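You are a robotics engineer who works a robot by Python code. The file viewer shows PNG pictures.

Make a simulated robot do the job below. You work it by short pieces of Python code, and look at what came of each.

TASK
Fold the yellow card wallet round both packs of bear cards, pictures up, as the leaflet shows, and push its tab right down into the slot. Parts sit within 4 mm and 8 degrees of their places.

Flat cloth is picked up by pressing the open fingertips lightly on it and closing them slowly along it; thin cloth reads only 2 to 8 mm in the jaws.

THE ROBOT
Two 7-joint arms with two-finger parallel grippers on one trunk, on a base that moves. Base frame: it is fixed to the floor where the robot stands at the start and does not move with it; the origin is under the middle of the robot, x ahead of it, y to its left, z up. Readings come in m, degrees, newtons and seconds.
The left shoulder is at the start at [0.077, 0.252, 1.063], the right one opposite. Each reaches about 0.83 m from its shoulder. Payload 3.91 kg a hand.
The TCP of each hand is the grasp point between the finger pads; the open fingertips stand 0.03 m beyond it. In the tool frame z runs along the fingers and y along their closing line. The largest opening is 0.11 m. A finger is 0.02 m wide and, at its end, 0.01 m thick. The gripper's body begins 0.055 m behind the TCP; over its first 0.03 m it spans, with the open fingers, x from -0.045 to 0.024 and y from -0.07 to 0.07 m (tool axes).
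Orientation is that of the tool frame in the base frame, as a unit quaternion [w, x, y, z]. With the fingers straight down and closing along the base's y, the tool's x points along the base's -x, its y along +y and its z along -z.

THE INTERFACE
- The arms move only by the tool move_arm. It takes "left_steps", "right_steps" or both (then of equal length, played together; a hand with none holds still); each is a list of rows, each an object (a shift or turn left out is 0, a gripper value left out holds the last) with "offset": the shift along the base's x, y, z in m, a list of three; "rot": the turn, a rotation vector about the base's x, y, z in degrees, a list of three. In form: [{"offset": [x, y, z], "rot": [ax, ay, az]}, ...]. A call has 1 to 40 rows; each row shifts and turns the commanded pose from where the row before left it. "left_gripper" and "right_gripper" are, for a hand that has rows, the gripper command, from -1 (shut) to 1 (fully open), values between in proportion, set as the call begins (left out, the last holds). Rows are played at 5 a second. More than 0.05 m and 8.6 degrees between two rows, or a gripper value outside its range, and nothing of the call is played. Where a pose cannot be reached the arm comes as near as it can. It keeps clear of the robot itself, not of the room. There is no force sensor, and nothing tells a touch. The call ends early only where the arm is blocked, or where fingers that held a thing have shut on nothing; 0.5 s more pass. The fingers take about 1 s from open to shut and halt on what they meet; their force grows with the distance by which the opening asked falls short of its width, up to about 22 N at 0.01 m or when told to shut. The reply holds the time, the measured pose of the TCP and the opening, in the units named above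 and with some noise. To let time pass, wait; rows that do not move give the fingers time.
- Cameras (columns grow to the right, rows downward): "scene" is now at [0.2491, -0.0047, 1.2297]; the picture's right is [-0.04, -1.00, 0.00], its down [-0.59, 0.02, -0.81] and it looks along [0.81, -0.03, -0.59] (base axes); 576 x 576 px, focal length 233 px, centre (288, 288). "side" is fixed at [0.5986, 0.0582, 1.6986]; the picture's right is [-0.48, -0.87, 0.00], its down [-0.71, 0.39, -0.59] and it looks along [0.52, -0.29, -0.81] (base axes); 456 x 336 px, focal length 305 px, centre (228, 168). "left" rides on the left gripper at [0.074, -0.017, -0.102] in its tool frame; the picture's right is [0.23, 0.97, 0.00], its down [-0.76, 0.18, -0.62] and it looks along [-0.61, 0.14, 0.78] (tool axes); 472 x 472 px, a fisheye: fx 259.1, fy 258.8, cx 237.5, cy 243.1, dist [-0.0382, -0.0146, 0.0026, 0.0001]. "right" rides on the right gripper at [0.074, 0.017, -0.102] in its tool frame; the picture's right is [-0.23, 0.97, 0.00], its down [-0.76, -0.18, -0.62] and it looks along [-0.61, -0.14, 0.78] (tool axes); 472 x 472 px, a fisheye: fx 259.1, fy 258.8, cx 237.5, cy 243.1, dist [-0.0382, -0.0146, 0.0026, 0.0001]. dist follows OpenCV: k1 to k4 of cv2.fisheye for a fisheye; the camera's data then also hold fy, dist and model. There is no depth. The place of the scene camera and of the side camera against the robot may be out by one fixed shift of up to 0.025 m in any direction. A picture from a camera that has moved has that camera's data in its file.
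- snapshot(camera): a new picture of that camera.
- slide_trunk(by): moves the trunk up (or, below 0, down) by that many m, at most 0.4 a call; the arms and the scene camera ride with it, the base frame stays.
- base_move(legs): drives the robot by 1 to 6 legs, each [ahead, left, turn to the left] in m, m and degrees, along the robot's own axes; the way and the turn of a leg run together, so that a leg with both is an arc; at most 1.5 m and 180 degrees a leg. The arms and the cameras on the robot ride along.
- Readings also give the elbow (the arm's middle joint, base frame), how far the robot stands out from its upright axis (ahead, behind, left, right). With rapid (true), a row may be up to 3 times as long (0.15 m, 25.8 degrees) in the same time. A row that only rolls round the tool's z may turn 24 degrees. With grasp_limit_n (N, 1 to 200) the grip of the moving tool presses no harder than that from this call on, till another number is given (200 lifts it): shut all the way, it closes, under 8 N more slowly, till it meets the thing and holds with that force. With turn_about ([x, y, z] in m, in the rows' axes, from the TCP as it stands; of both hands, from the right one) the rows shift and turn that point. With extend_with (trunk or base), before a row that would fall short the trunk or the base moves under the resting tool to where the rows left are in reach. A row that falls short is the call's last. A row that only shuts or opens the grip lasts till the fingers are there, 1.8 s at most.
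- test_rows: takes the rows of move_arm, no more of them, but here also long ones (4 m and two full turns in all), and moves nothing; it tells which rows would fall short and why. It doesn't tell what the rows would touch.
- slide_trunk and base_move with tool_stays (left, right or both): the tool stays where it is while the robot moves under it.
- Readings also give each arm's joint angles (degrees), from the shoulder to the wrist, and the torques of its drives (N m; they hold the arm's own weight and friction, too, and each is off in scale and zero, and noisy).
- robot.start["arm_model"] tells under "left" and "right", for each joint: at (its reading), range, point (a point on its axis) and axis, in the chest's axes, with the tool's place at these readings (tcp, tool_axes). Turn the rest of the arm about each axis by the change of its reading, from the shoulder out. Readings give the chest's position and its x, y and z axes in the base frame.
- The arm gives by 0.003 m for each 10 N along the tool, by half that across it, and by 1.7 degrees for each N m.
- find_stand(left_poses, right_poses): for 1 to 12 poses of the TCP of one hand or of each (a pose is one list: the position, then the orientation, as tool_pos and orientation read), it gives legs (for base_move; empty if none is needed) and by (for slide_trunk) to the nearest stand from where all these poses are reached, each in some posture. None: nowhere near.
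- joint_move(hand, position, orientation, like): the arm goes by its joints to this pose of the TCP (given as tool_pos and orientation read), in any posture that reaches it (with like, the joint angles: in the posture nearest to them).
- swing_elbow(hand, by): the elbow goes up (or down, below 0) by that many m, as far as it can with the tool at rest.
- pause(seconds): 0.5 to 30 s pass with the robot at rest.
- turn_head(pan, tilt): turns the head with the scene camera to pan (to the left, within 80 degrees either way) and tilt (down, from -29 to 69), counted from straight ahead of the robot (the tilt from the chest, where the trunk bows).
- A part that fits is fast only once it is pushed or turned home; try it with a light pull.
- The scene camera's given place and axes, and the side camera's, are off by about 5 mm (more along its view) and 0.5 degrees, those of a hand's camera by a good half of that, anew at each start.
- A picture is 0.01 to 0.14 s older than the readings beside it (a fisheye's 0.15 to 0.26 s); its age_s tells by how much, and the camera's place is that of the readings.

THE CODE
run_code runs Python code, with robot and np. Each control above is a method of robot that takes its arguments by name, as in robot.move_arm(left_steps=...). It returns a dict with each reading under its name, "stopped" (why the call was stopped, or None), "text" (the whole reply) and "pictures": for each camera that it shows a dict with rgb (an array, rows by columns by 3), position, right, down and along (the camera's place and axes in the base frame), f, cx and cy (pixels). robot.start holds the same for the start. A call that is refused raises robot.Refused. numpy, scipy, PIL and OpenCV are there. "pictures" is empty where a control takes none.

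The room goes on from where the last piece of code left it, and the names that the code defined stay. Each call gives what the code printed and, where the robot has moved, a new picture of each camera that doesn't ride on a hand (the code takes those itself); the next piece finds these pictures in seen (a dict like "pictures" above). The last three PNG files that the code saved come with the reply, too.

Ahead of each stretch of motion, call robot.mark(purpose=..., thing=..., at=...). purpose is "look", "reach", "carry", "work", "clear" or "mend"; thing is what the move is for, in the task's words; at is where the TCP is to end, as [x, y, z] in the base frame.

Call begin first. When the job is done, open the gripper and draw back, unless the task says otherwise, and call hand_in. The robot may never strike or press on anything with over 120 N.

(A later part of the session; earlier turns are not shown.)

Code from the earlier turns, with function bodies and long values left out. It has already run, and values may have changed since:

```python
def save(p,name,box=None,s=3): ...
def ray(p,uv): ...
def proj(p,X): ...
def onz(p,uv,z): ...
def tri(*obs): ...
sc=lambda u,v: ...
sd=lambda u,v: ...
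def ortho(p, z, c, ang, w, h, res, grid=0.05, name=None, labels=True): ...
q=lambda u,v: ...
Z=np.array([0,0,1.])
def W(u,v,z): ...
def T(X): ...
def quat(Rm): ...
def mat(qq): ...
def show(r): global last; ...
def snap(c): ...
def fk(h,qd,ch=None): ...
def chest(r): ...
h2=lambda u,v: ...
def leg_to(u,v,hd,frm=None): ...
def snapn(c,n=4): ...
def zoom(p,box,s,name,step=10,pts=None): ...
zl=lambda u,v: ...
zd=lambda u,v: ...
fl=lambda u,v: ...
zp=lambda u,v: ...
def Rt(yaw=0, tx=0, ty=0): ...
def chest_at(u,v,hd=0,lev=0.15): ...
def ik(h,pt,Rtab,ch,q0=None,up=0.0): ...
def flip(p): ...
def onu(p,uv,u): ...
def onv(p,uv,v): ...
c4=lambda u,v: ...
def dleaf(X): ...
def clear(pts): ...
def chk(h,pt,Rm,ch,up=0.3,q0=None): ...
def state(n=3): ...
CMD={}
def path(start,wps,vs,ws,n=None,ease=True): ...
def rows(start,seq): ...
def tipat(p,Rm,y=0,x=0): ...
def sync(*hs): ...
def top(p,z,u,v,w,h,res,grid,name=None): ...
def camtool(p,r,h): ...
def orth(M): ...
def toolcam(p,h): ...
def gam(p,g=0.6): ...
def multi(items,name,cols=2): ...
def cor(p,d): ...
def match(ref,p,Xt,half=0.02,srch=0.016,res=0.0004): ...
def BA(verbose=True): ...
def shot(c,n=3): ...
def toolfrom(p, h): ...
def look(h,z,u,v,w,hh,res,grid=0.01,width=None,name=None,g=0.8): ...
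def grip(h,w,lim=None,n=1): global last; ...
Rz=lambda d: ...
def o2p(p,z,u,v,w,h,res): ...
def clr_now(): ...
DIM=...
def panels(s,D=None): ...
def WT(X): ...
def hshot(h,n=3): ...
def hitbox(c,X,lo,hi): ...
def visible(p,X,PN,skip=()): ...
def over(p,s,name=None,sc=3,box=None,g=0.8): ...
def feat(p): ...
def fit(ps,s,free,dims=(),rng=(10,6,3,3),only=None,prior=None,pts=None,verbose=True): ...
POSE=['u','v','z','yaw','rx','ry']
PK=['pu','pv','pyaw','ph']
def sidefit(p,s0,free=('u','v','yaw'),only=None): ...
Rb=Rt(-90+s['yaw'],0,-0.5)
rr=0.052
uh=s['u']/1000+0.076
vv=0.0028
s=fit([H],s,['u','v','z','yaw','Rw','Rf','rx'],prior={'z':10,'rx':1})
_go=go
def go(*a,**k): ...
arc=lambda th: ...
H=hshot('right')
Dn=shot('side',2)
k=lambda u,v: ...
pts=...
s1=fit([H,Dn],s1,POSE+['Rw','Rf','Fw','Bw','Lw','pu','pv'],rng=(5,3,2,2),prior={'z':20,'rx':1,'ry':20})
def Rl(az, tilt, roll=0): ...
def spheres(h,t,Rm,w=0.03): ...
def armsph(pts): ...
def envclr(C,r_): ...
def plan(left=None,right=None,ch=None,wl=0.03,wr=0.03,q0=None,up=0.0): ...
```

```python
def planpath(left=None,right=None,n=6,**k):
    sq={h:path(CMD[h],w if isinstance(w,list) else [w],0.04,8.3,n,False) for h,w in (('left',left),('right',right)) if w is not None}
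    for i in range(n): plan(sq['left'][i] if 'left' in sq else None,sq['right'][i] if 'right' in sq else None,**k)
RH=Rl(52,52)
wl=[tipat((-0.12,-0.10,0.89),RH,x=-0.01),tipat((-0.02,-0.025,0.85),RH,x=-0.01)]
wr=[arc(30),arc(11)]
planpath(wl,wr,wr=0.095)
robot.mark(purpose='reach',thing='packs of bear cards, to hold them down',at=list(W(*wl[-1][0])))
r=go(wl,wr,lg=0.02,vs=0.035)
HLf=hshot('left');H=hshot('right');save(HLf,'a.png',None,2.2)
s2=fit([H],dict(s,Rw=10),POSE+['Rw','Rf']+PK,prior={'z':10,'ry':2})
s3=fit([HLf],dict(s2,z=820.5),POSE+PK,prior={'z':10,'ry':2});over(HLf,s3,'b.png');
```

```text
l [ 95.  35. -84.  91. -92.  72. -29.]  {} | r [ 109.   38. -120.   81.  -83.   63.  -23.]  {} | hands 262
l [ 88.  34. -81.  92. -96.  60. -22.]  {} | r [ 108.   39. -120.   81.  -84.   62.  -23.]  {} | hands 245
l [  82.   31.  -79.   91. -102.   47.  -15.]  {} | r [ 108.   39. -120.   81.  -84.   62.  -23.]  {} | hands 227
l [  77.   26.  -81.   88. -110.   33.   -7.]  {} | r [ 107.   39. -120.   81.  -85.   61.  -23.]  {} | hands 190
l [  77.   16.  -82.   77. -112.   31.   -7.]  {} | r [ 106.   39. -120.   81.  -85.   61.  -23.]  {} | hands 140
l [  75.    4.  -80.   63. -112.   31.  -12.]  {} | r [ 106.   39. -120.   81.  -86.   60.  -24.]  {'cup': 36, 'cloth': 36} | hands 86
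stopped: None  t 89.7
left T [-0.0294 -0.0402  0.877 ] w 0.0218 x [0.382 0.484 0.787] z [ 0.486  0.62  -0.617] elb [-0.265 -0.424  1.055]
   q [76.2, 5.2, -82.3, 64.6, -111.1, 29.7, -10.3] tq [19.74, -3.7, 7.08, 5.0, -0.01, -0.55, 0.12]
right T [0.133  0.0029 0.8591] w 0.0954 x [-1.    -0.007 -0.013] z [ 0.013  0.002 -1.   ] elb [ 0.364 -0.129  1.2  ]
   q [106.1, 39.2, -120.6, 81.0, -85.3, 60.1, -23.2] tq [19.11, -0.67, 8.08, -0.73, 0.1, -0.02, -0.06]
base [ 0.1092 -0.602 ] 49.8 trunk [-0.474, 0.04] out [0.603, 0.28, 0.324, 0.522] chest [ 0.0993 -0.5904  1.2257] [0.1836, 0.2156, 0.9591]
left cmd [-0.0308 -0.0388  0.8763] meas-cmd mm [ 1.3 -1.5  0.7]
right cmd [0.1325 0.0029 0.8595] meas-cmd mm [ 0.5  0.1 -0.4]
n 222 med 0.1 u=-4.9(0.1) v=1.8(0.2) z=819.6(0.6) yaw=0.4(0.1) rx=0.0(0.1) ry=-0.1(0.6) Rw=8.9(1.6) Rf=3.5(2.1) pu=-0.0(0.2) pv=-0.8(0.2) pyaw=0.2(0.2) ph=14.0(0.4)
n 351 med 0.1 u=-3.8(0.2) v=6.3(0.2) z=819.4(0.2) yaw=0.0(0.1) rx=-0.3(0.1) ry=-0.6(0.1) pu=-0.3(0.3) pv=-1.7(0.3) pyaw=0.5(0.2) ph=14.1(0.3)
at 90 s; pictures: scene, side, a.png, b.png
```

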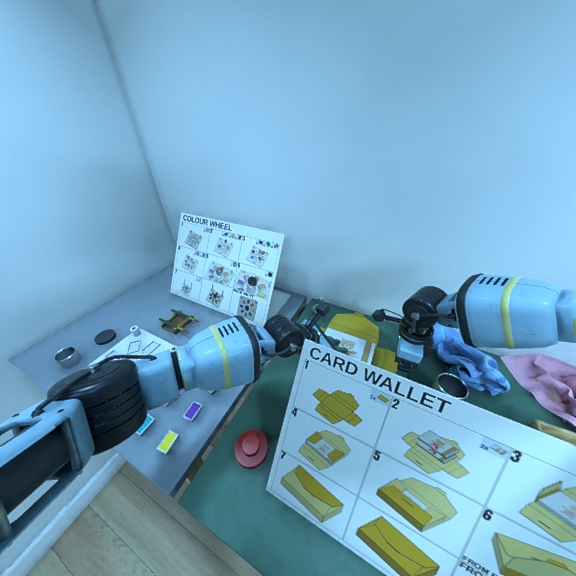

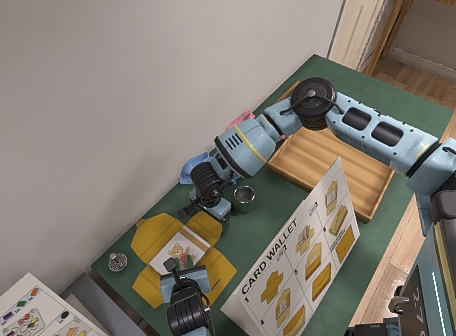

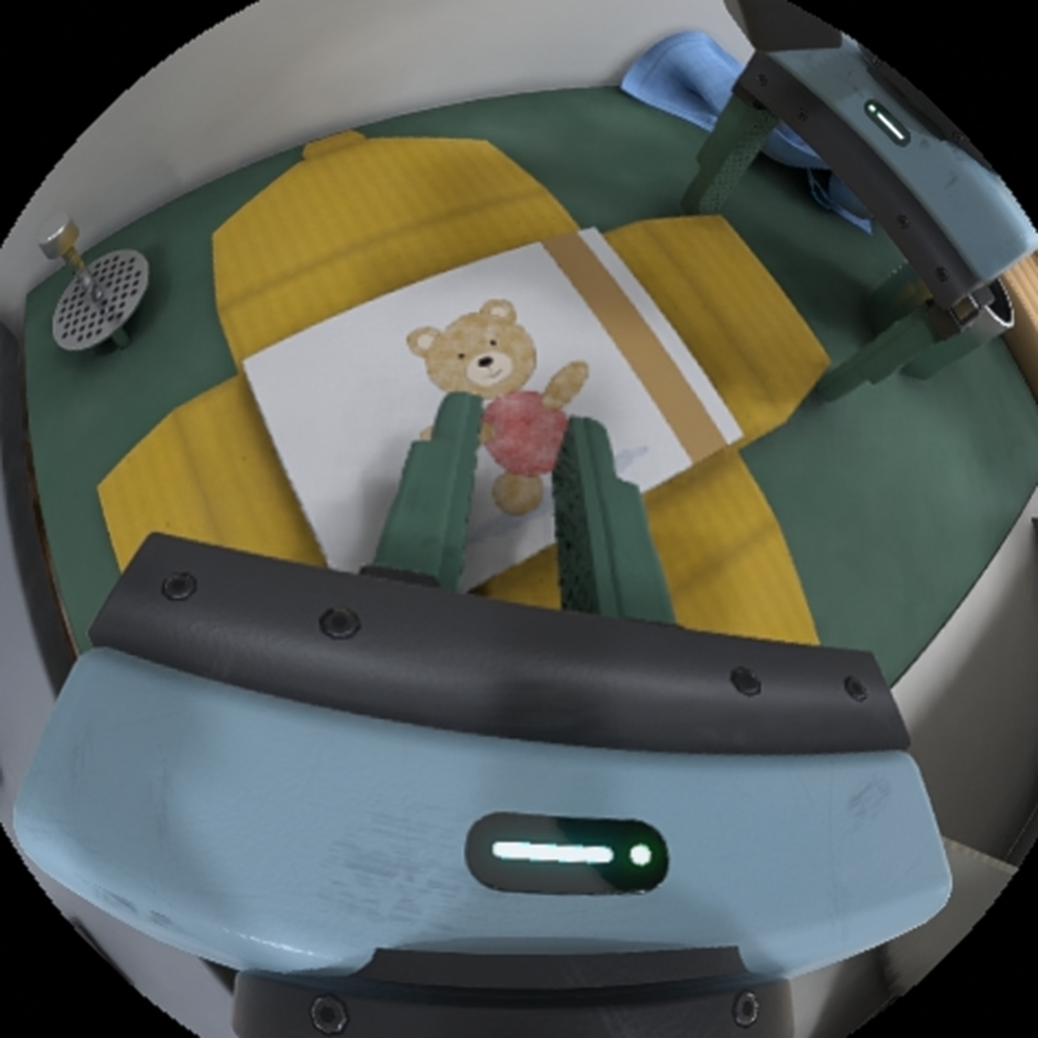

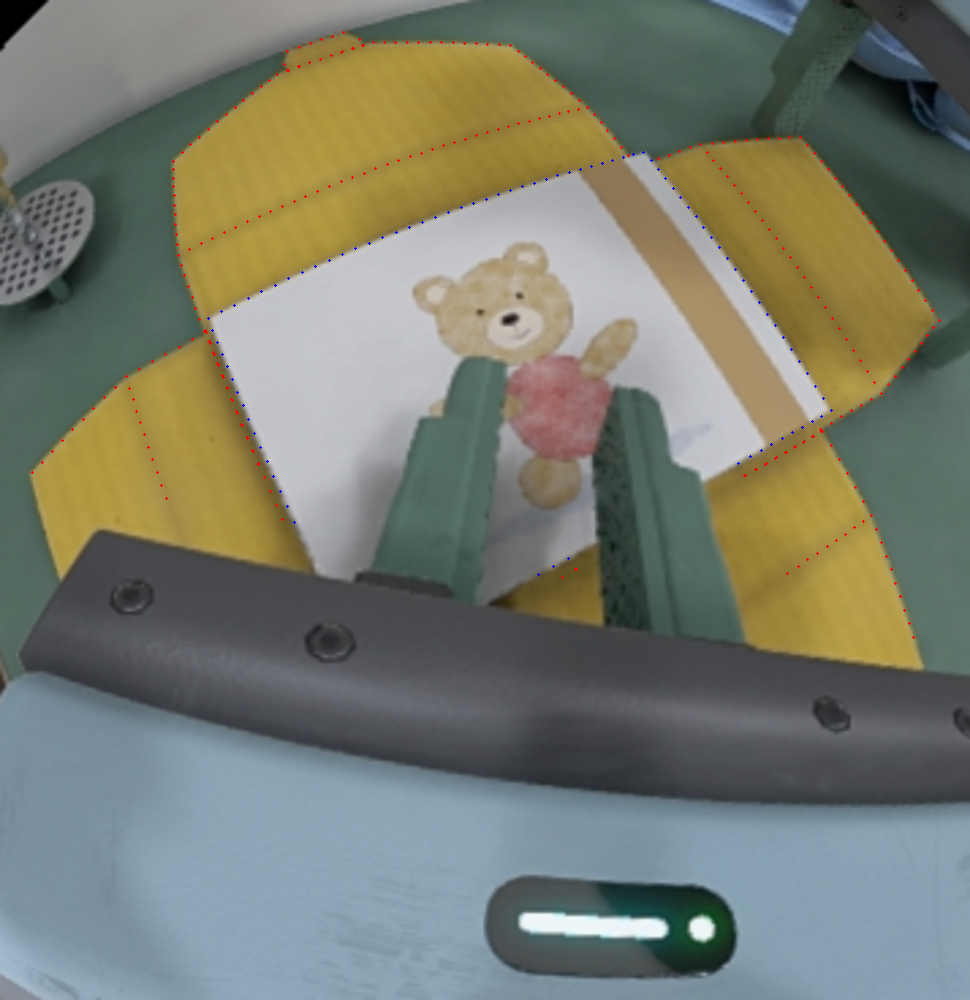

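```python
robot.mark(purpose='work',thing='packs of bear cards, held down',at=list(W(-0.026,-0.029,0.857)))
r=go([tipat((-0.015,-0.015,0.838),RH,x=-0.01),tipat((-0.015,-0.015,0.8315),RH,x=-0.01)],vs=0.007)
HLf=hshot('left');s3=fit([HLf],s3,POSE+PK,prior={'z':10,'ry':2})
H=hshot('right');s2=fit([H],s2,POSE+['Rw','Rf']+PK,prior={'z':10,'ry':2})
```

```text
stopped: None  t 91.3
left T [-0.0239 -0.0282  0.8611] w 0.0218 x [0.376 0.481 0.792] z [ 0.487  0.625 -0.61 ] elb [-0.243 -0.421  1.05 ]
   q [75.2, 1.6, -81.8, 57.5, -106.4, 27.7, -17.3] tq [15.8, -2.77, 4.18, 4.55, -0.01, 0.37, 0.04]
right T [0.1326 0.0027 0.8592] w 0.0953 x [-1.    -0.007 -0.009] z [ 0.009  0.004 -1.   ] elb [ 0.364 -0.129  1.2  ]
   q [106.1, 39.2, -120.6, 81.0, -85.3, 60.0, -23.3] tq [18.54, -0.62, 7.56, 0.05, 0.08, 0.04, 0.02]
base [ 0.1092 -0.602 ] 49.8 trunk [-0.474, 0.04] out [0.611, 0.28, 0.311, 0.522] chest [ 0.0992 -0.5909  1.2258] [0.183, 0.2153, 0.9592]
left cmd [-0.0258 -0.0288  0.8578] meas-cmd mm [1.9 0.5 3.3]
n 339 med 0.11 u=-7.3(0.2) v=2.7(0.2) z=816.3(0.2) yaw=-0.0(0.1) rx=-0.5(0.1) ry=-0.2(0.1) pu=-0.3(0.2) pv=-1.5(0.2) pyaw=0.4(0.2) ph=14.0(0.3)
n 221 med 0.08 u=-5.1(0.1) v=1.8(0.2) z=819.9(0.6) yaw=0.4(0.1) rx=0.0(0.1) ry=-0.0(0.5) Rw=8.4(1.6) Rf=3.8(2.1) pu=-0.0(0.2) pv=-0.8(0.2) pyaw=0.2(0.2) ph=13.9(0.4)
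at 91 s; pictures: scene, side
```

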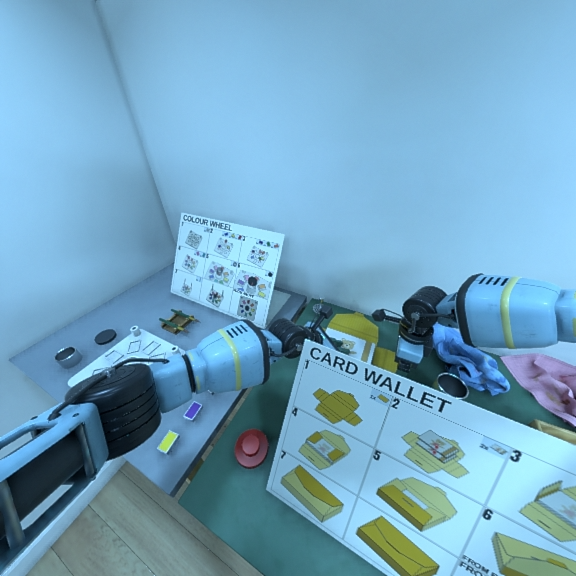

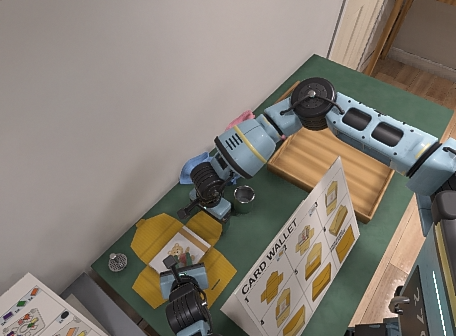

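```python
robot.mark(purpose='work',thing='right side flap of the wallet',at=list(W(0.08,0.003,0.902)))
uh=0.0712;rr=0.0523
r=go(None,[arc(t) for t in range(15,71,5)],vs=0.012,quiet=True);print(last['right_gripper_width'])
HLf=hshot('left');H=hshot('right')
s2=fit([H],dict(s2,Rw=62,Rf=15),POSE+['Rw','Rf']+PK,prior={'z':10,'ry':2})
s3=fit([HLf],dict(s3,Rw=s2['Rw'],Rf=s2['Rf']),POSE+PK+['Rw','Rf'],prior={'z':10,'ry':2})
over(H,s2,'a.png');over(HLf,s3,'b.png');
```

```text
STOPPED stopped in row 4 (right hand): the held thing left the tool; the commanded pose is now the measured one 92.8
stopped: stopped in row 4 (right hand): the held thing left the tool; the commanded pose is now the measured one  t 92.8
left T [-0.0246 -0.0285  0.8613] w 0.0218 x [0.376 0.48  0.793] z [ 0.487  0.625 -0.609] elb [-0.247 -0.42   1.05 ]
   q [75.3, 1.9, -81.8, 58.1, -106.9, 27.7, -16.7] tq [19.38, -4.93, 6.04, 4.54, 0.14, -0.21, 0.09]
right T [0.1211 0.0029 0.8815] w 0.0854 x [-1.    -0.01  -0.009] z [ 0.009  0.004 -1.   ] elb [ 0.36  -0.128  1.217]
   q [109.3, 38.4, -121.2, 82.1, -83.5, 61.6, -22.5] tq [18.89, -0.11, 7.44, -0.72, -0.05, -0.02, -0.04]
base [ 0.1092 -0.602 ] 49.8 trunk [-0.473, 0.041] out [0.611, 0.28, 0.311, 0.519] chest [ 0.099  -0.5889  1.2252] [0.1848, 0.2175, 0.9584]
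0.0854
n 249 med 0.09 u=-5.7(0.1) v=1.9(0.2) z=820.5(0.5) yaw=0.4(0.1) rx=0.2(0.2) ry=-0.1(0.4) Rw=-0.9(1.6) Rf=1.7(2.3) pu=-0.0(0.2) pv=-0.9(0.3) pyaw=0.2(0.2) ph=14.0(0.4)
n 354 med 0.11 u=-5.1(0.4) v=3.2(0.3) z=819.7(0.2) yaw=0.1(0.1) rx=-0.1(0.2) ry=0.2(0.3) pu=-0.8(0.4) pv=-1.6(0.3) pyaw=0.5(0.2) ph=14.5(0.4) Rw=0.2(1.6) Rf=1.2(2.4)
at 93 s; pictures: scene, side, a.png, b.png
```

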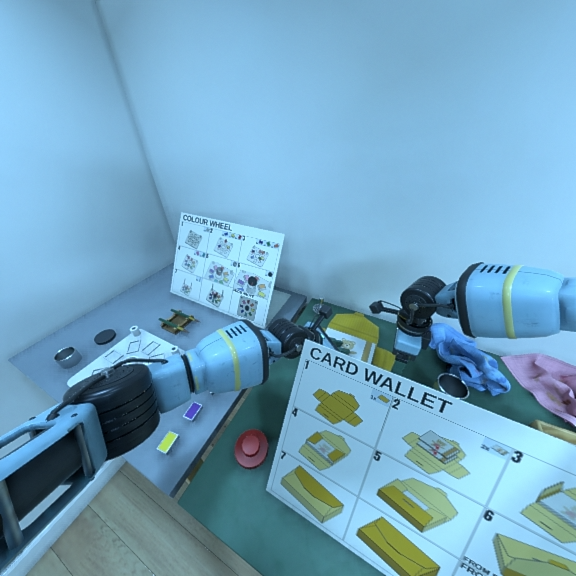

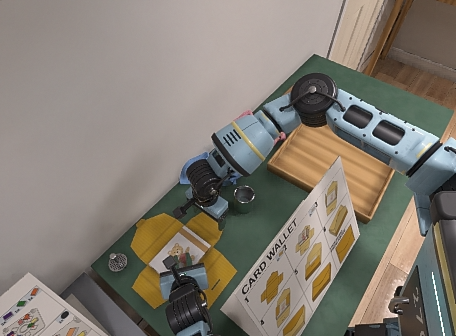

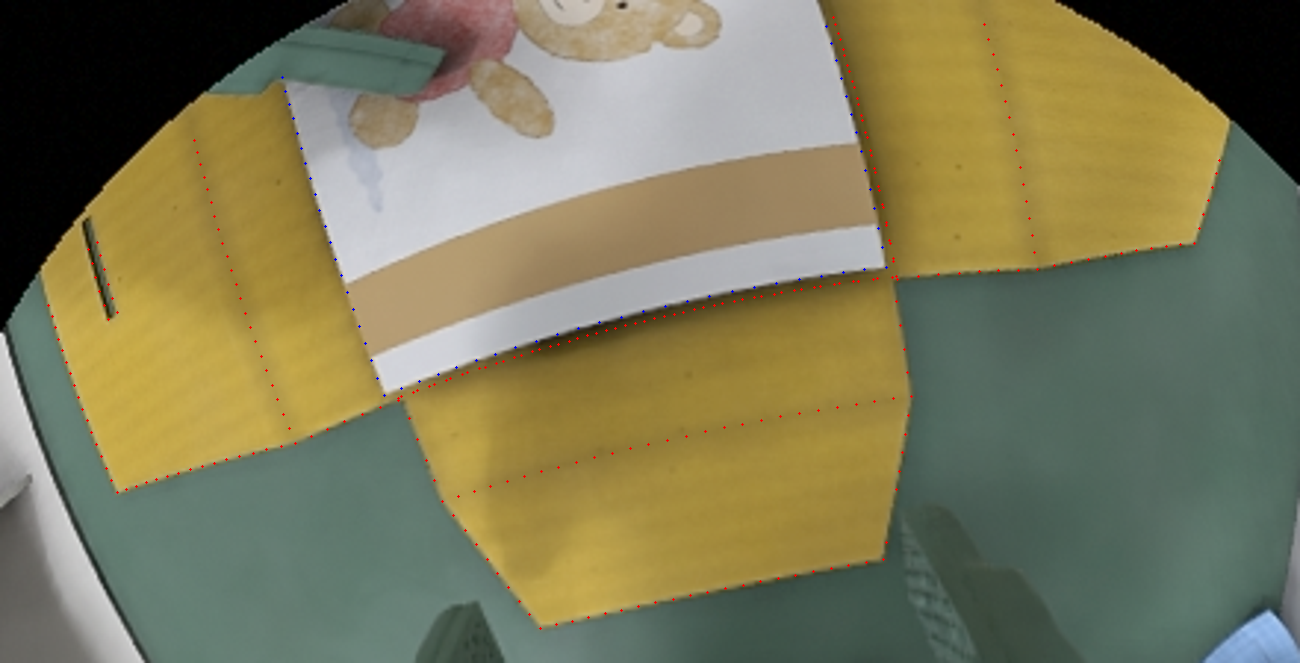

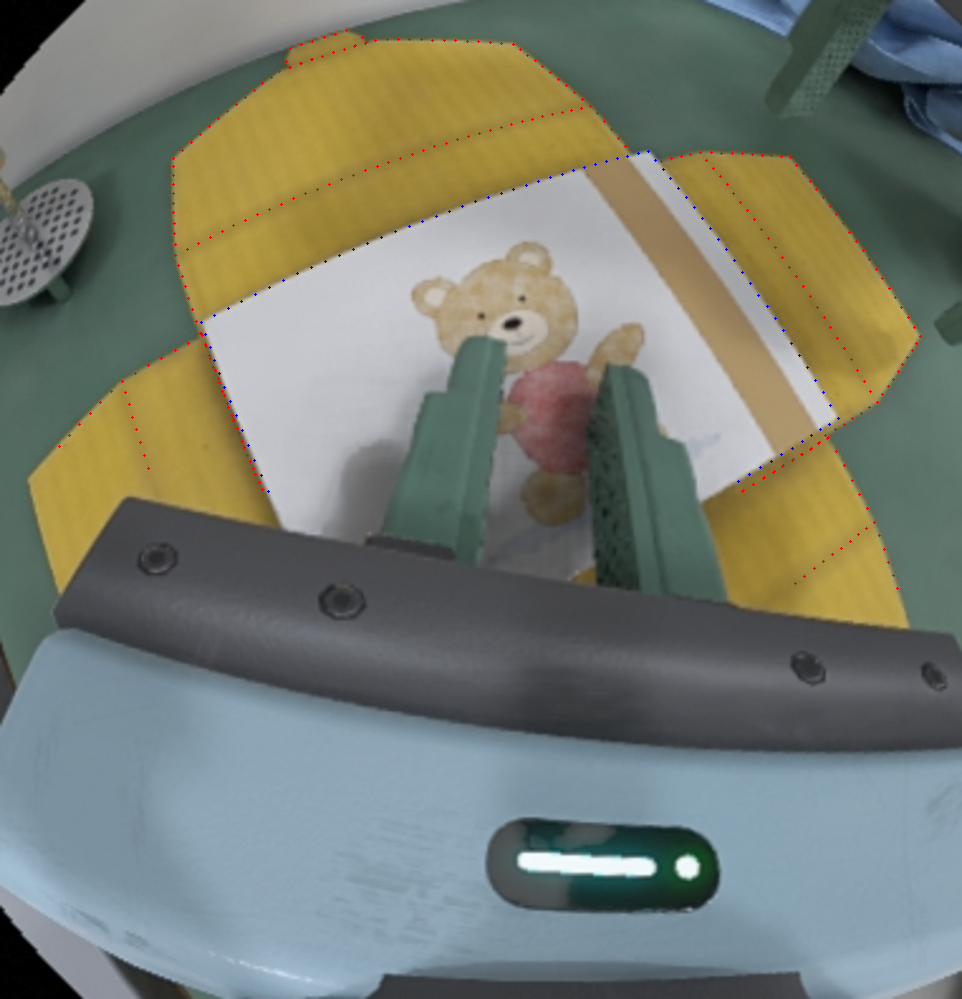

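```python
G=0.057;Ra=Rt(0.4,0,2.2); ue=s2['u']/1000+0.1439; vv=0.0029
robot.mark(purpose='mend',thing='right side flap of the wallet',at=list(W(0.113,0.003,0.851)))
plan(None,tipat((ue+0.002,vv,0.82),Ra,y=-G/2),wr=G);plan(None,tipat((0.065,vv,0.88),Ra,y=-0.025),wr=0.05);plan(None,tipat((0.04,vv,0.85),Ra,y=-0.005),wr=0.01)
r=go((CMD['left'][0]+[0,0,-0.0032],CMD['left'][1]),[tipat((ue+0.002,vv,0.845),Rz(-12)@Ra,y=-G/2),tipat((ue+0.002,vv,0.827),Ra,y=-G/2)],rg=G)
H=hshot('right');s2=fit([H],dict(s2,Rw=0,Rf=0),['u','v','z','yaw','ry'],prior={'z':10,'ry':1})
```

```text
r [ 111.   34. -132.   79.  -76.   51. -115.]  {'table': 37, 'cup': 27, 'cloth': 36} | hands 70
r [ 110.   29. -119.   74.  -78.   63. -112.]  {} | hands 16
r [ 107.   26. -119.   71.  -78.   61. -112.]  {} | hands 13
stopped: None  t 95.6
left T [-0.0236 -0.0283  0.861 ] w 0.0218 x [0.371 0.474 0.798] z [ 0.491  0.629 -0.602] elb [-0.244 -0.42   1.048]
   q [75.2, 1.7, -81.7, 57.8, -106.6, 27.3, -17.2] tq [16.27, -3.06, 4.25, 3.94, -0.01, 0.51, 0.1]
right T [0.114  0.002  0.8571] w 0.0578 x [ 0.007 -1.     0.001] z [-0.037 -0.001 -0.999] elb [ 0.359 -0.129  1.19 ]
   q [103.9, 38.5, -116.9, 79.7, -85.7, 59.5, -113.3] tq [19.09, -0.1, 7.91, -0.19, -0.09, -0.13, 0.0]
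base [ 0.1092 -0.602 ] 49.8 trunk [-0.473, 0.041] out [0.61, 0.28, 0.311, 0.517] chest [ 0.0991 -0.5893  1.2252] [0.1847, 0.2173, 0.9585]
left cmd [-0.0246 -0.0285  0.8581] meas-cmd mm [1.  0.2 2.9]
right cmd [0.1128 0.0027 0.8581] meas-cmd mm [ 1.1 -0.7 -1. ]
n 191 med 0.26 u=-6.7(0.1) v=-1.8(0.1) z=817.8(0.2) yaw=2.1(0.1) ry=-0.1(0.1)
at 96 s; pictures: scene, side
```

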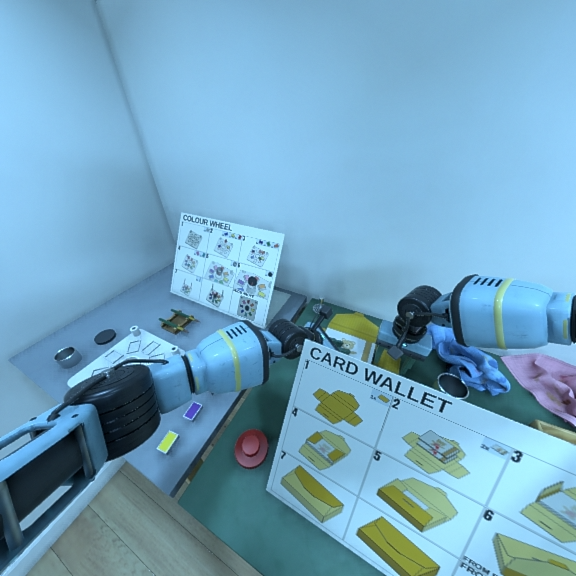

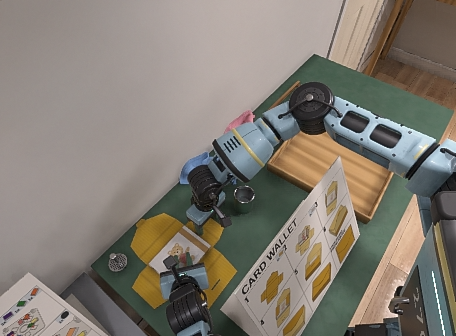

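```python
s2=fit([H],s2,POSE+PK,prior={'z':10,'ry':1});over(H,s2,'a.png')
HLf=hshot('left');s3=fit([HLf],s3,POSE+PK,prior={'z':10,'ry':2,'rx':2});over(HLf,s3,'b.png');
```

```text
n 198 med 0.1 u=-6.5(0.1) v=-1.6(0.3) z=818.6(0.5) yaw=2.0(0.1) rx=-0.5(0.4) ry=0.2(0.2) pu=-0.2(0.3) pv=-1.6(0.3) pyaw=0.5(0.2) ph=13.8(0.5)
n 337 med 0.13 u=-5.9(0.3) v=2.7(0.2) z=816.5(0.2) yaw=0.1(0.1) rx=-0.3(0.1) ry=0.4(0.2) pu=-0.8(0.3) pv=-1.5(0.3) pyaw=0.5(0.2) ph=14.5(0.3)
at 96 s; pictures: a.png, b.png
```

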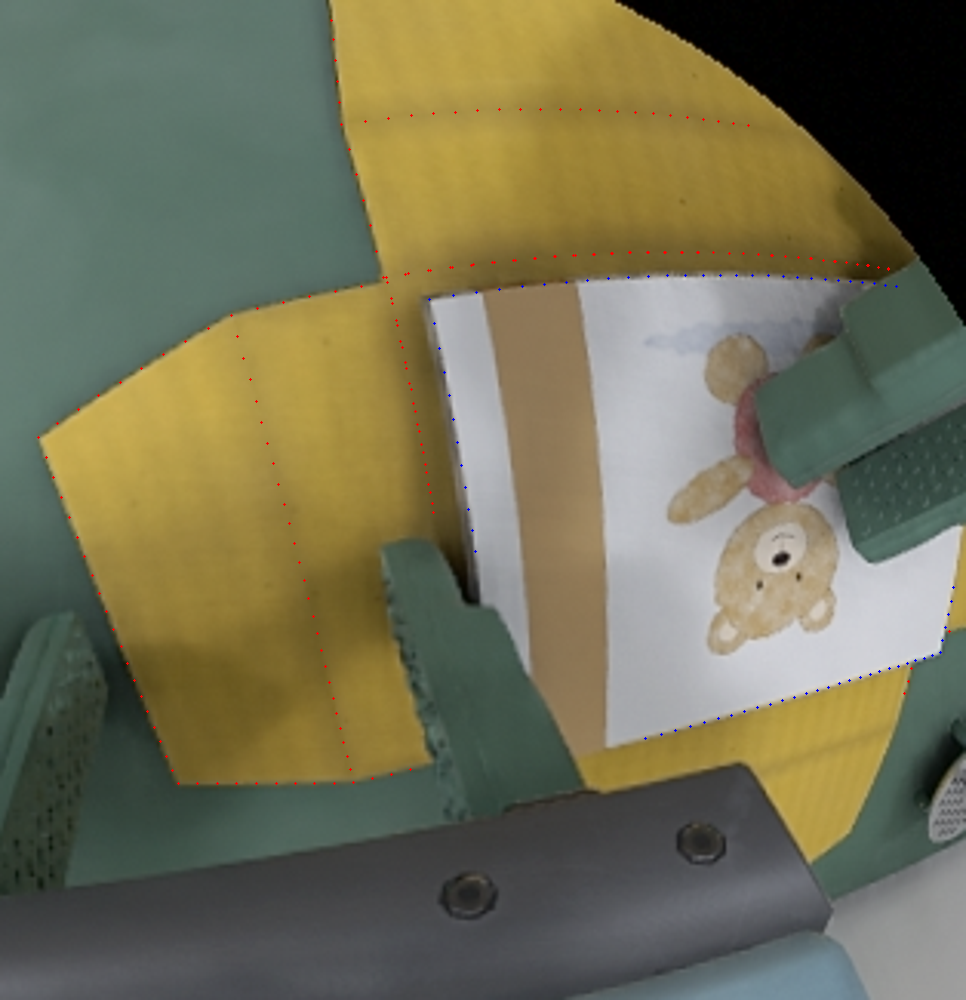

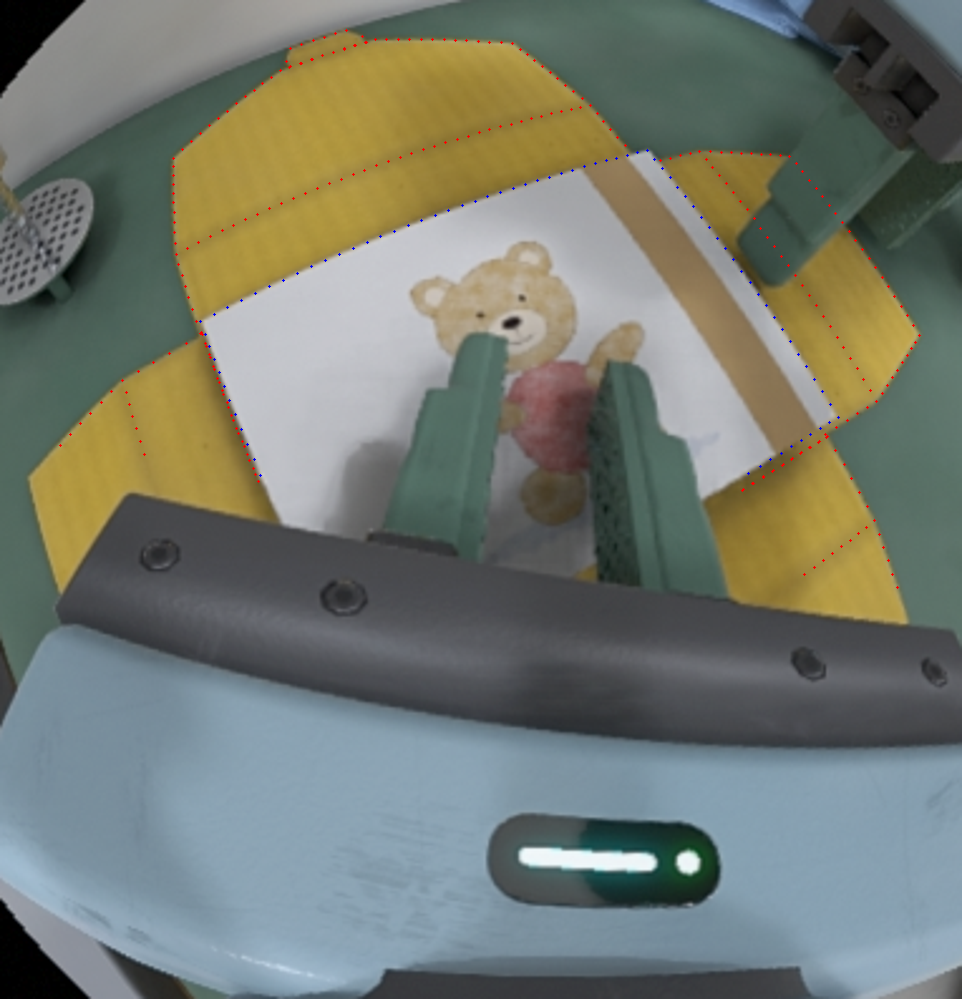

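```python
def settle():
    global last; last=robot.pause(seconds=0.5)
settle();H=hshot('right');s2=fit([H],s2,POSE,prior={'z':10,'ry':1})
ue=s2['u']/1000+0.1439; z0=s2['z']/1000-0.0012
r=go((CMD['left'][0]+[0,0,-0.0008],CMD['left'][1]),tipat((ue+0.0015,vv,z0),Ra,y=-G/2),vs=0.005)
grip('right',0.0,2);settle()
H=hshot('right');s2=fit([H],s2,POSE+['Rw','Rf'],prior={'z':10,'ry':1});print(last['right_gripper_width'],last['right_joint torques'],last['left_joint torques'])
zoom(gam(H),(150,170,230,250),10,'a.png')
```

```text
n 164 med 0.13 u=-5.9(0.1) v=1.8(0.1) z=820.9(0.3) yaw=0.6(0.1) rx=-0.5(0.1) ry=0.2(0.1)
stopped: None  t 96.9
left T [-0.0239 -0.0282  0.8609] w 0.0218 x [0.37  0.473 0.799] z [ 0.492  0.63  -0.601] elb [-0.244 -0.42   1.046]
   q [75.1, 1.8, -81.7, 57.8, -106.5, 27.2, -17.5] tq [15.18, -3.12, 3.79, 3.32, 0.01, 0.63, 0.05]
right T [0.1139 0.0029 0.8516] w 0.0574 x [ 0.004 -1.     0.003] z [-0.037 -0.003 -0.999] elb [ 0.355 -0.13   1.189]
   q [103.2, 38.1, -116.9, 78.9, -85.9, 59.0, -113.4] tq [18.0, -0.18, 7.28, -0.27, -0.02, -0.15, 0.03]
base [ 0.1092 -0.602 ] 49.8 trunk [-0.473, 0.041] out [0.61, 0.28, 0.311, 0.515] chest [ 0.0991 -0.5894  1.2253] [0.1844, 0.2172, 0.9586]
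left cmd [-0.0246 -0.0285  0.8573] meas-cmd mm [0.7 0.3 3.6]
right cmd [0.1122 0.0027 0.8507] meas-cmd mm [1.7 0.2 0.9]
right width 0.0501 None
n 134 med 0.11 u=-7.5(0.2) v=1.4(0.2) z=821.5(0.5) yaw=0.7(0.1) rx=-0.5(0.1) ry=0.5(0.3) Rw=-3.3(3.4) Rf=5.3(6.0)
0.0501 [18.22, -1.24, 7.84, -0.05, 0.21, -0.65, -0.04] [15.5, -3.07, 3.9, 3.64, -0.02, 0.63, 0.05]
at 105 s; pictures: scene, side, a.png
```

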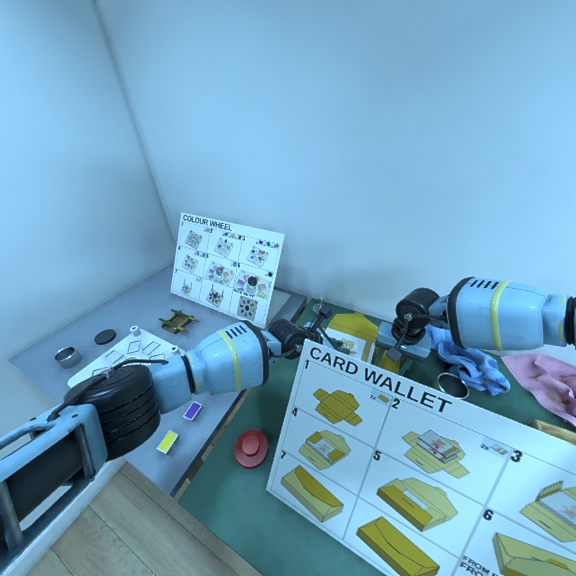

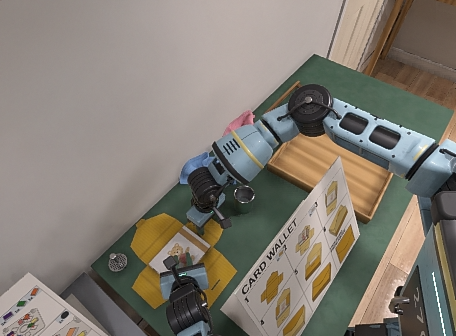

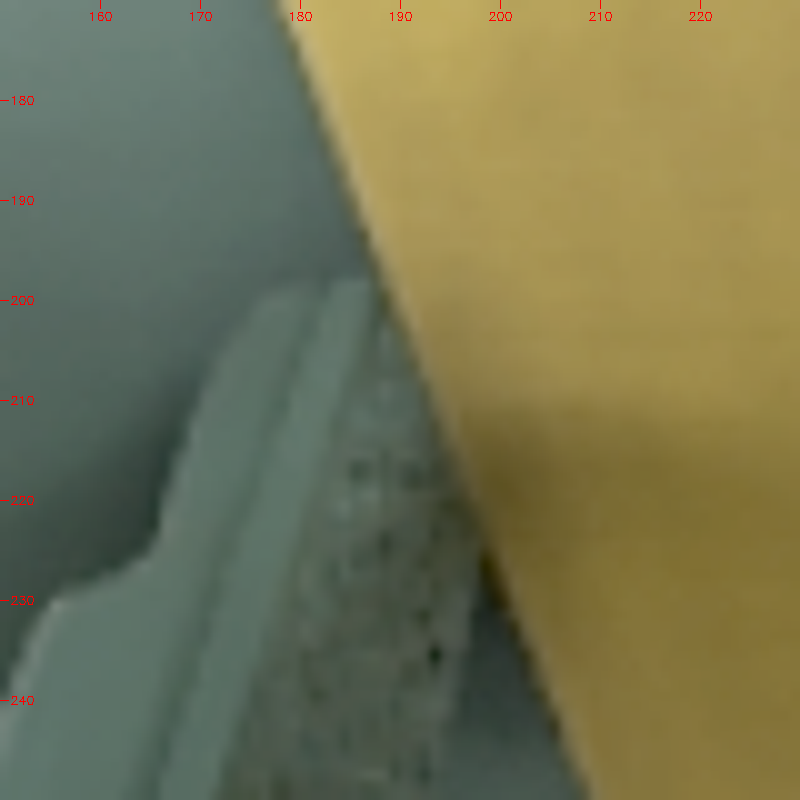

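```python
robot.mark(purpose='work',thing='right side flap of the wallet',at=list(W(0.093,0.003,0.90)))
G=0.0501;uh=0.0685;rr=0.0675
arc=lambda th,g=G:tipat((uh+rr*np.cos(np.radians(th)),vv,0.8203+rr*np.sin(np.radians(th))),Ra,y=-g/2)
r=go(None,[arc(t) for t in range(5,46,5)],vs=0.012,quiet=True);settle();print(last['clock'],last['right_gripper_width'],last['right_joint torques'])
H=hshot('right',1);HLf=hshot('left',1);save(H,'a.png',None,2);save(HLf,'b.png',None,2)
```

```text
right cmd [0.0924 0.0027 0.899 ] meas-cmd mm [-0.1 -0.7  1.5]
109.0 0.02 [19.26, -1.54, 8.33, -0.91, 0.11, -0.24, 0.02]
at 110 s; pictures: scene, side, a.png, b.png
```

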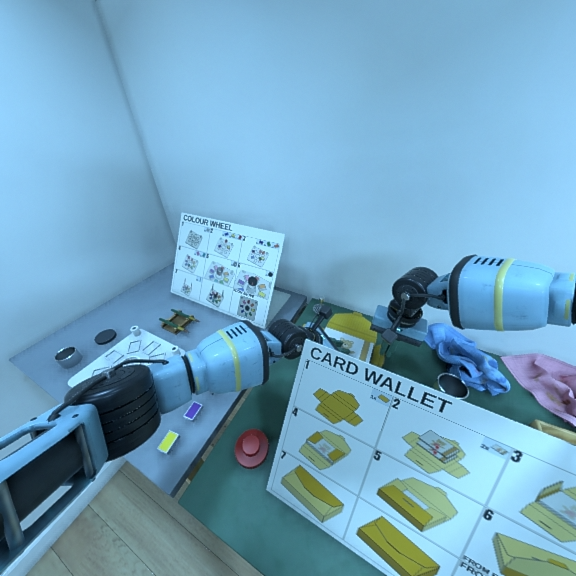

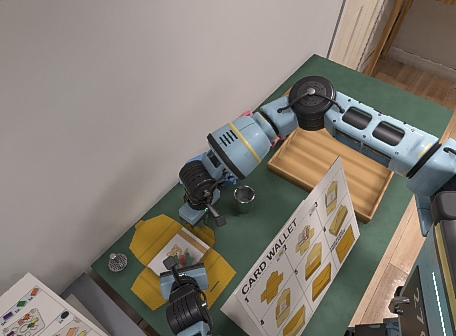

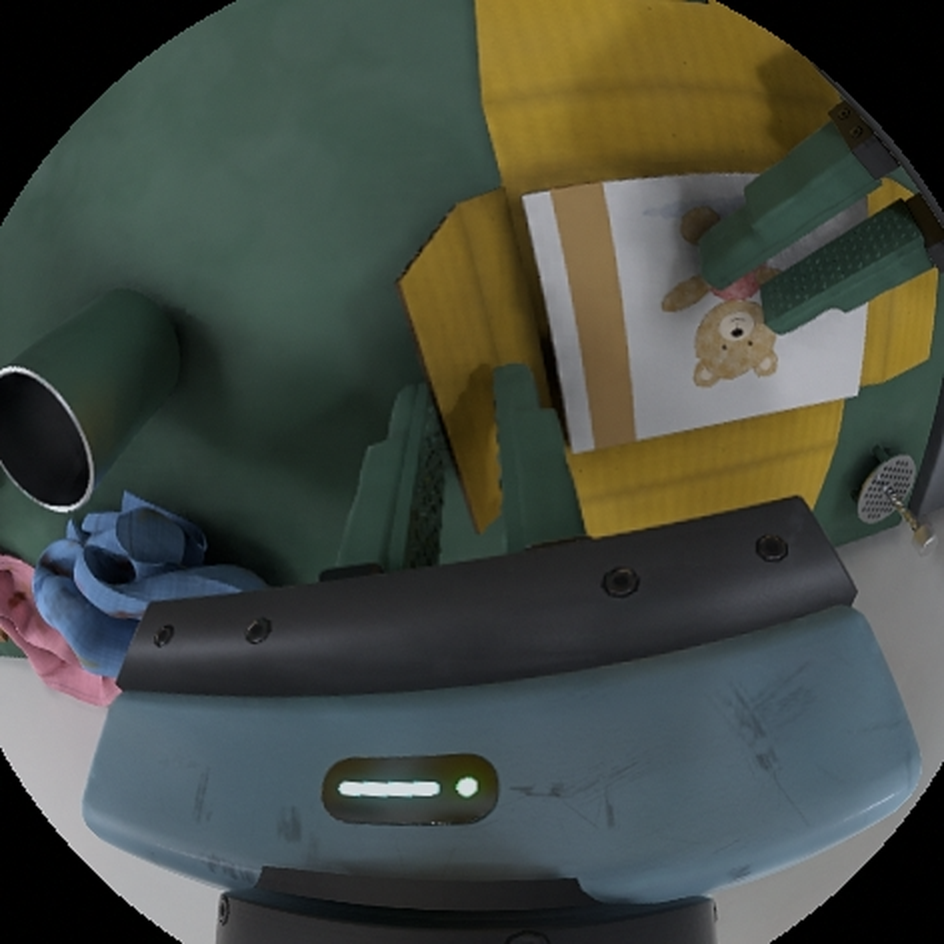

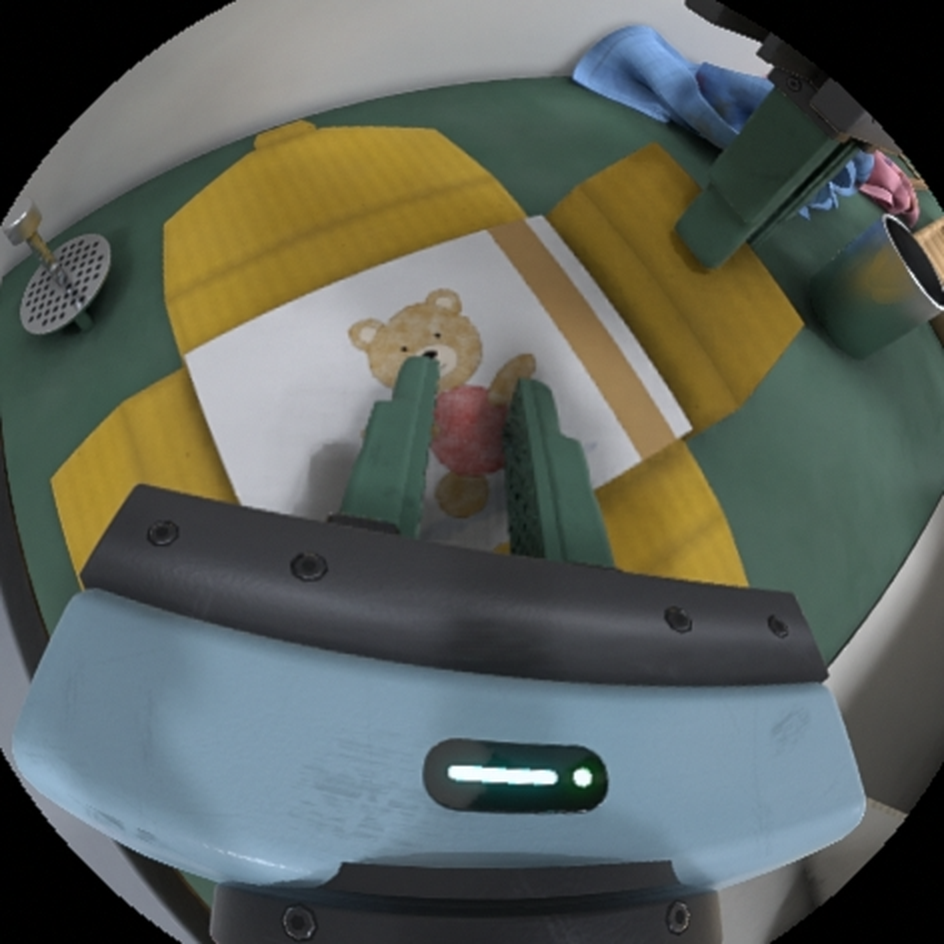

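```python
settle();print(last['clock'],last['right_gripper_width'],last['right_joint torques'])
H=hshot('right',2);HLf=hshot('left',2)
s2.update(Rw=55,Rf=15);s3.update(Rw=55,Rf=15)
s2=fit([H],s2,POSE+['Rw','Rf','pu','pv'],prior={'z':10,'ry':1})
s3=fit([HLf],dict(s3,Rw=s2['Rw'],Rf=s2['Rf']),POSE+PK+['Rw','Rf'],prior={'z':10,'ry':2})
over(H,s2,'a.png');over(HLf,s3,'b.png');
```

```text
110.7 0.0029 [19.54, 1.06, 7.38, -1.25, -0.29, 0.5, 0.02]
n 267 med 0.15 u=-9.8(0.1) v=2.0(0.2) z=820.8(0.4) yaw=0.6(0.1) rx=-0.5(0.3) ry=0.3(0.2) Rw=47.8(1.2) Rf=32.9(1.8) pu=-0.1(0.2) pv=-1.3(0.3)
n 334 med 0.12 u=-10.4(0.3) v=2.3(0.2) z=815.7(0.2) yaw=0.3(0.1) rx=-0.4(0.1) ry=0.4(0.2) pu=-0.8(0.3) pv=-1.5(0.2) pyaw=0.5(0.2) ph=14.5(0.3) Rw=45.6(1.6) Rf=35.3(1.7)
at 111 s; pictures: scene, side, a.png, b.png
```

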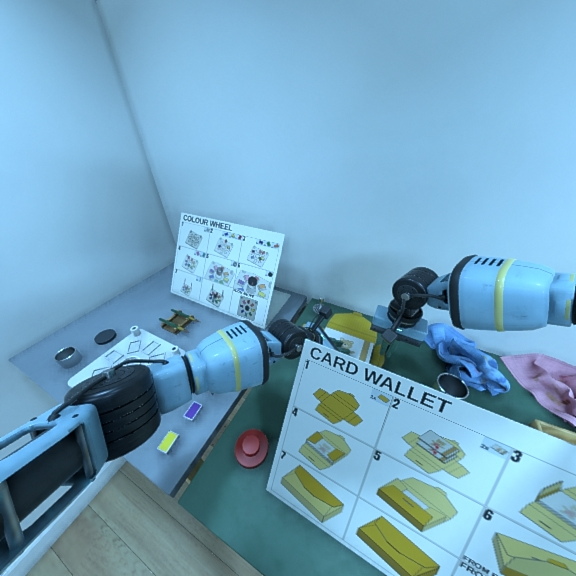

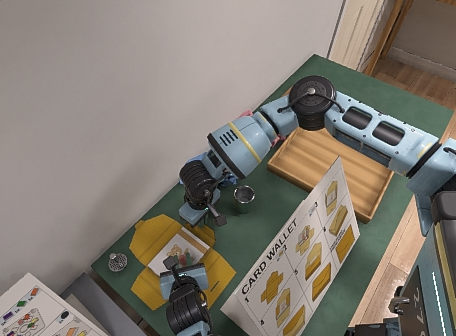

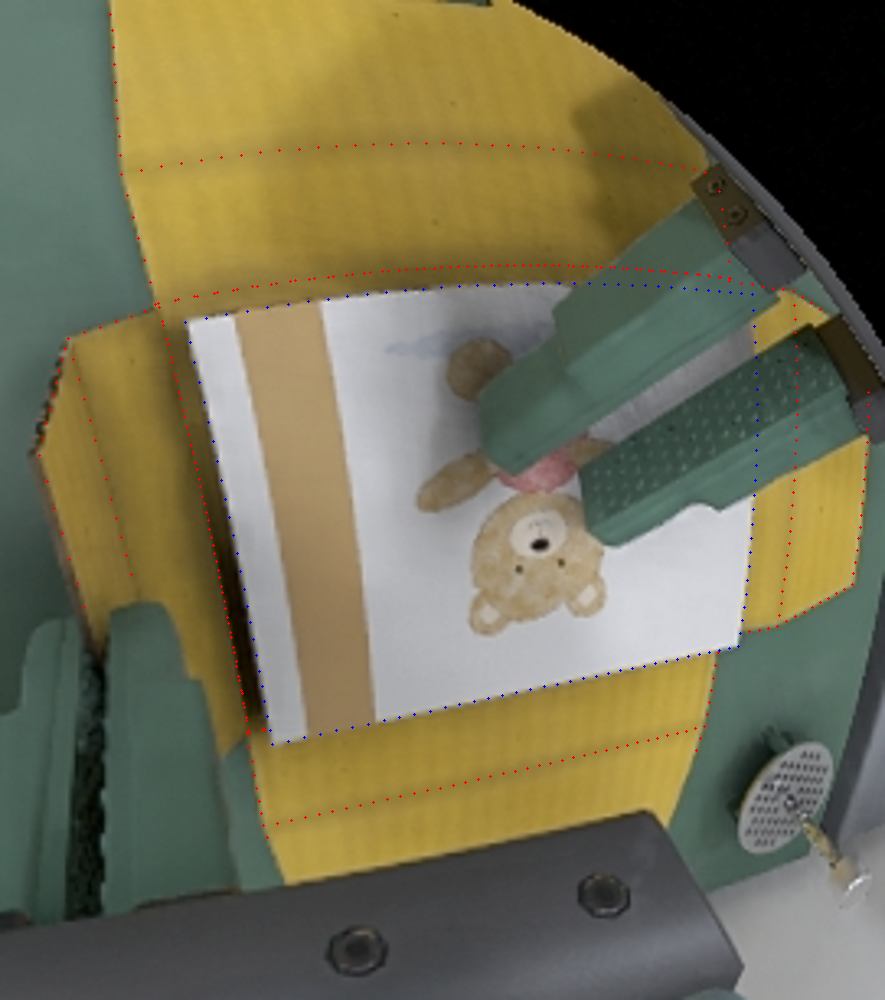

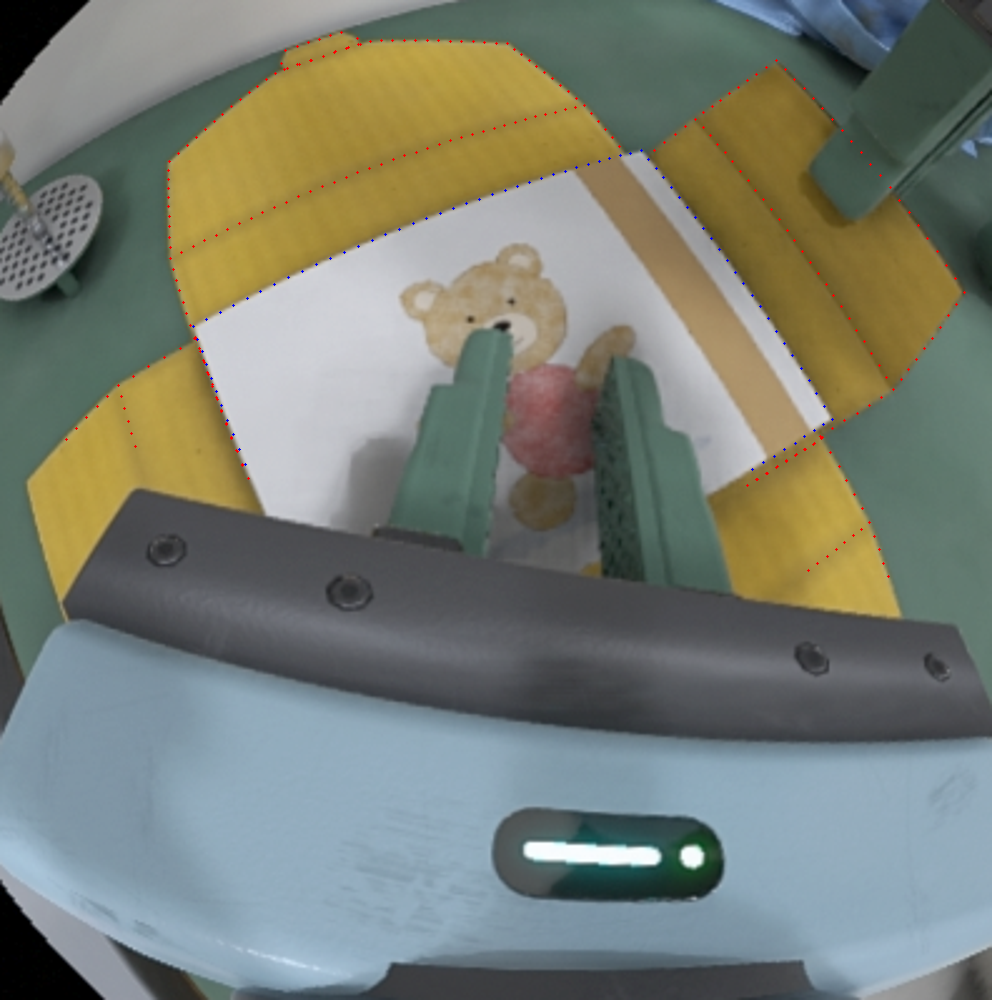

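```python
def prof(side,aw,af,d,off=0.0015):
    # point on the outer face, d beyond the outer crease: (distance out from inner crease, height)
    h={'S':DIM['hs'],'F':DIM['hf'],'B':DIM['hb']}[side]/1000; a=np.radians(aw); b=np.radians(aw+af)
    return np.array([h*np.cos(a)+d*np.cos(b)+off*np.sin(b),h*np.sin(a)+d*np.sin(b)-off*np.cos(b)])
G=0.016;uh=0.0662;zh=0.8208;Rc=Rt(0.5,0,12)
wr=[tipat((0.085,vv,0.870),Rt(0.5,0,4),y=-G/2),tipat((0.06,vv,0.873),Rt(0.5,0,9),y=-G/2),tipat((0.041,vv,0.872),Rc,y=-G/2)]
plan(None,wr[-1],wr=G)
r=go((CMD['left'][0]+[0,0,-0.0008],CMD['left'][1]),wr,vs=0.01,rg=G,grasp_limit_n=20,quiet=True);settle();print(last['right_gripper_width'],last['right_joint torques'],last['left_joint torques'])
def both(ang,init=None,show_=True,freeR=POSE+['pu','pv'],rng=(10,6,3,3)):
    global H,HLf,s2,s3
    H=hshot('right',2);HLf=hshot('left',2)
    if init: s2.update(init);s3.update(init)
    s2=fit([H],s2,freeR+ang,prior={'z':10,'ry':1,'rx':1},rng=rng); s3=fit([HLf],s3,POSE+['pu','pv']+ang,prior={'z':10,'ry':1,'rx':1},rng=rng)
    if show_: over(H,s2,'a.png');over(HLf,s3,'b.png')
both(['Rw','Rf'],dict(Rw=98,Rf=36))
```

```text
r [ 106.   35. -113.   78.  -80.   56. -114.]  {} | hands 26
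left cmd [-0.0246 -0.0285  0.8565] meas-cmd mm [0.5 0.4 4.2]
right cmd [0.0394 0.0028 0.903 ] meas-cmd mm [ 0.1 -0.9  0.1]
0.0159 [19.76, -0.19, 8.51, -0.09, 0.11, -0.39, -0.02] [14.75, -2.72, 3.09, 3.24, -0.06, 0.81, 0.11]
n 254 med 0.11 u=-12.4(0.2) v=1.0(0.3) z=821.1(0.7) yaw=0.6(0.1) rx=-0.9(0.3) ry=1.1(0.3) pu=0.1(0.5) pv=-0.8(0.3) Rw=95.7(0.5) Rf=38.3(0.7)
n 288 med 0.15 u=-10.6(0.2) v=2.1(0.3) z=814.9(0.2) yaw=0.2(0.1) rx=-0.5(0.1) ry=0.4(0.2) pu=-1.0(0.2) pv=-1.6(0.3) Rw=96.7(1.4) Rf=39.1(2.3)
at 113 s; pictures: scene, side, a.png, b.png
```

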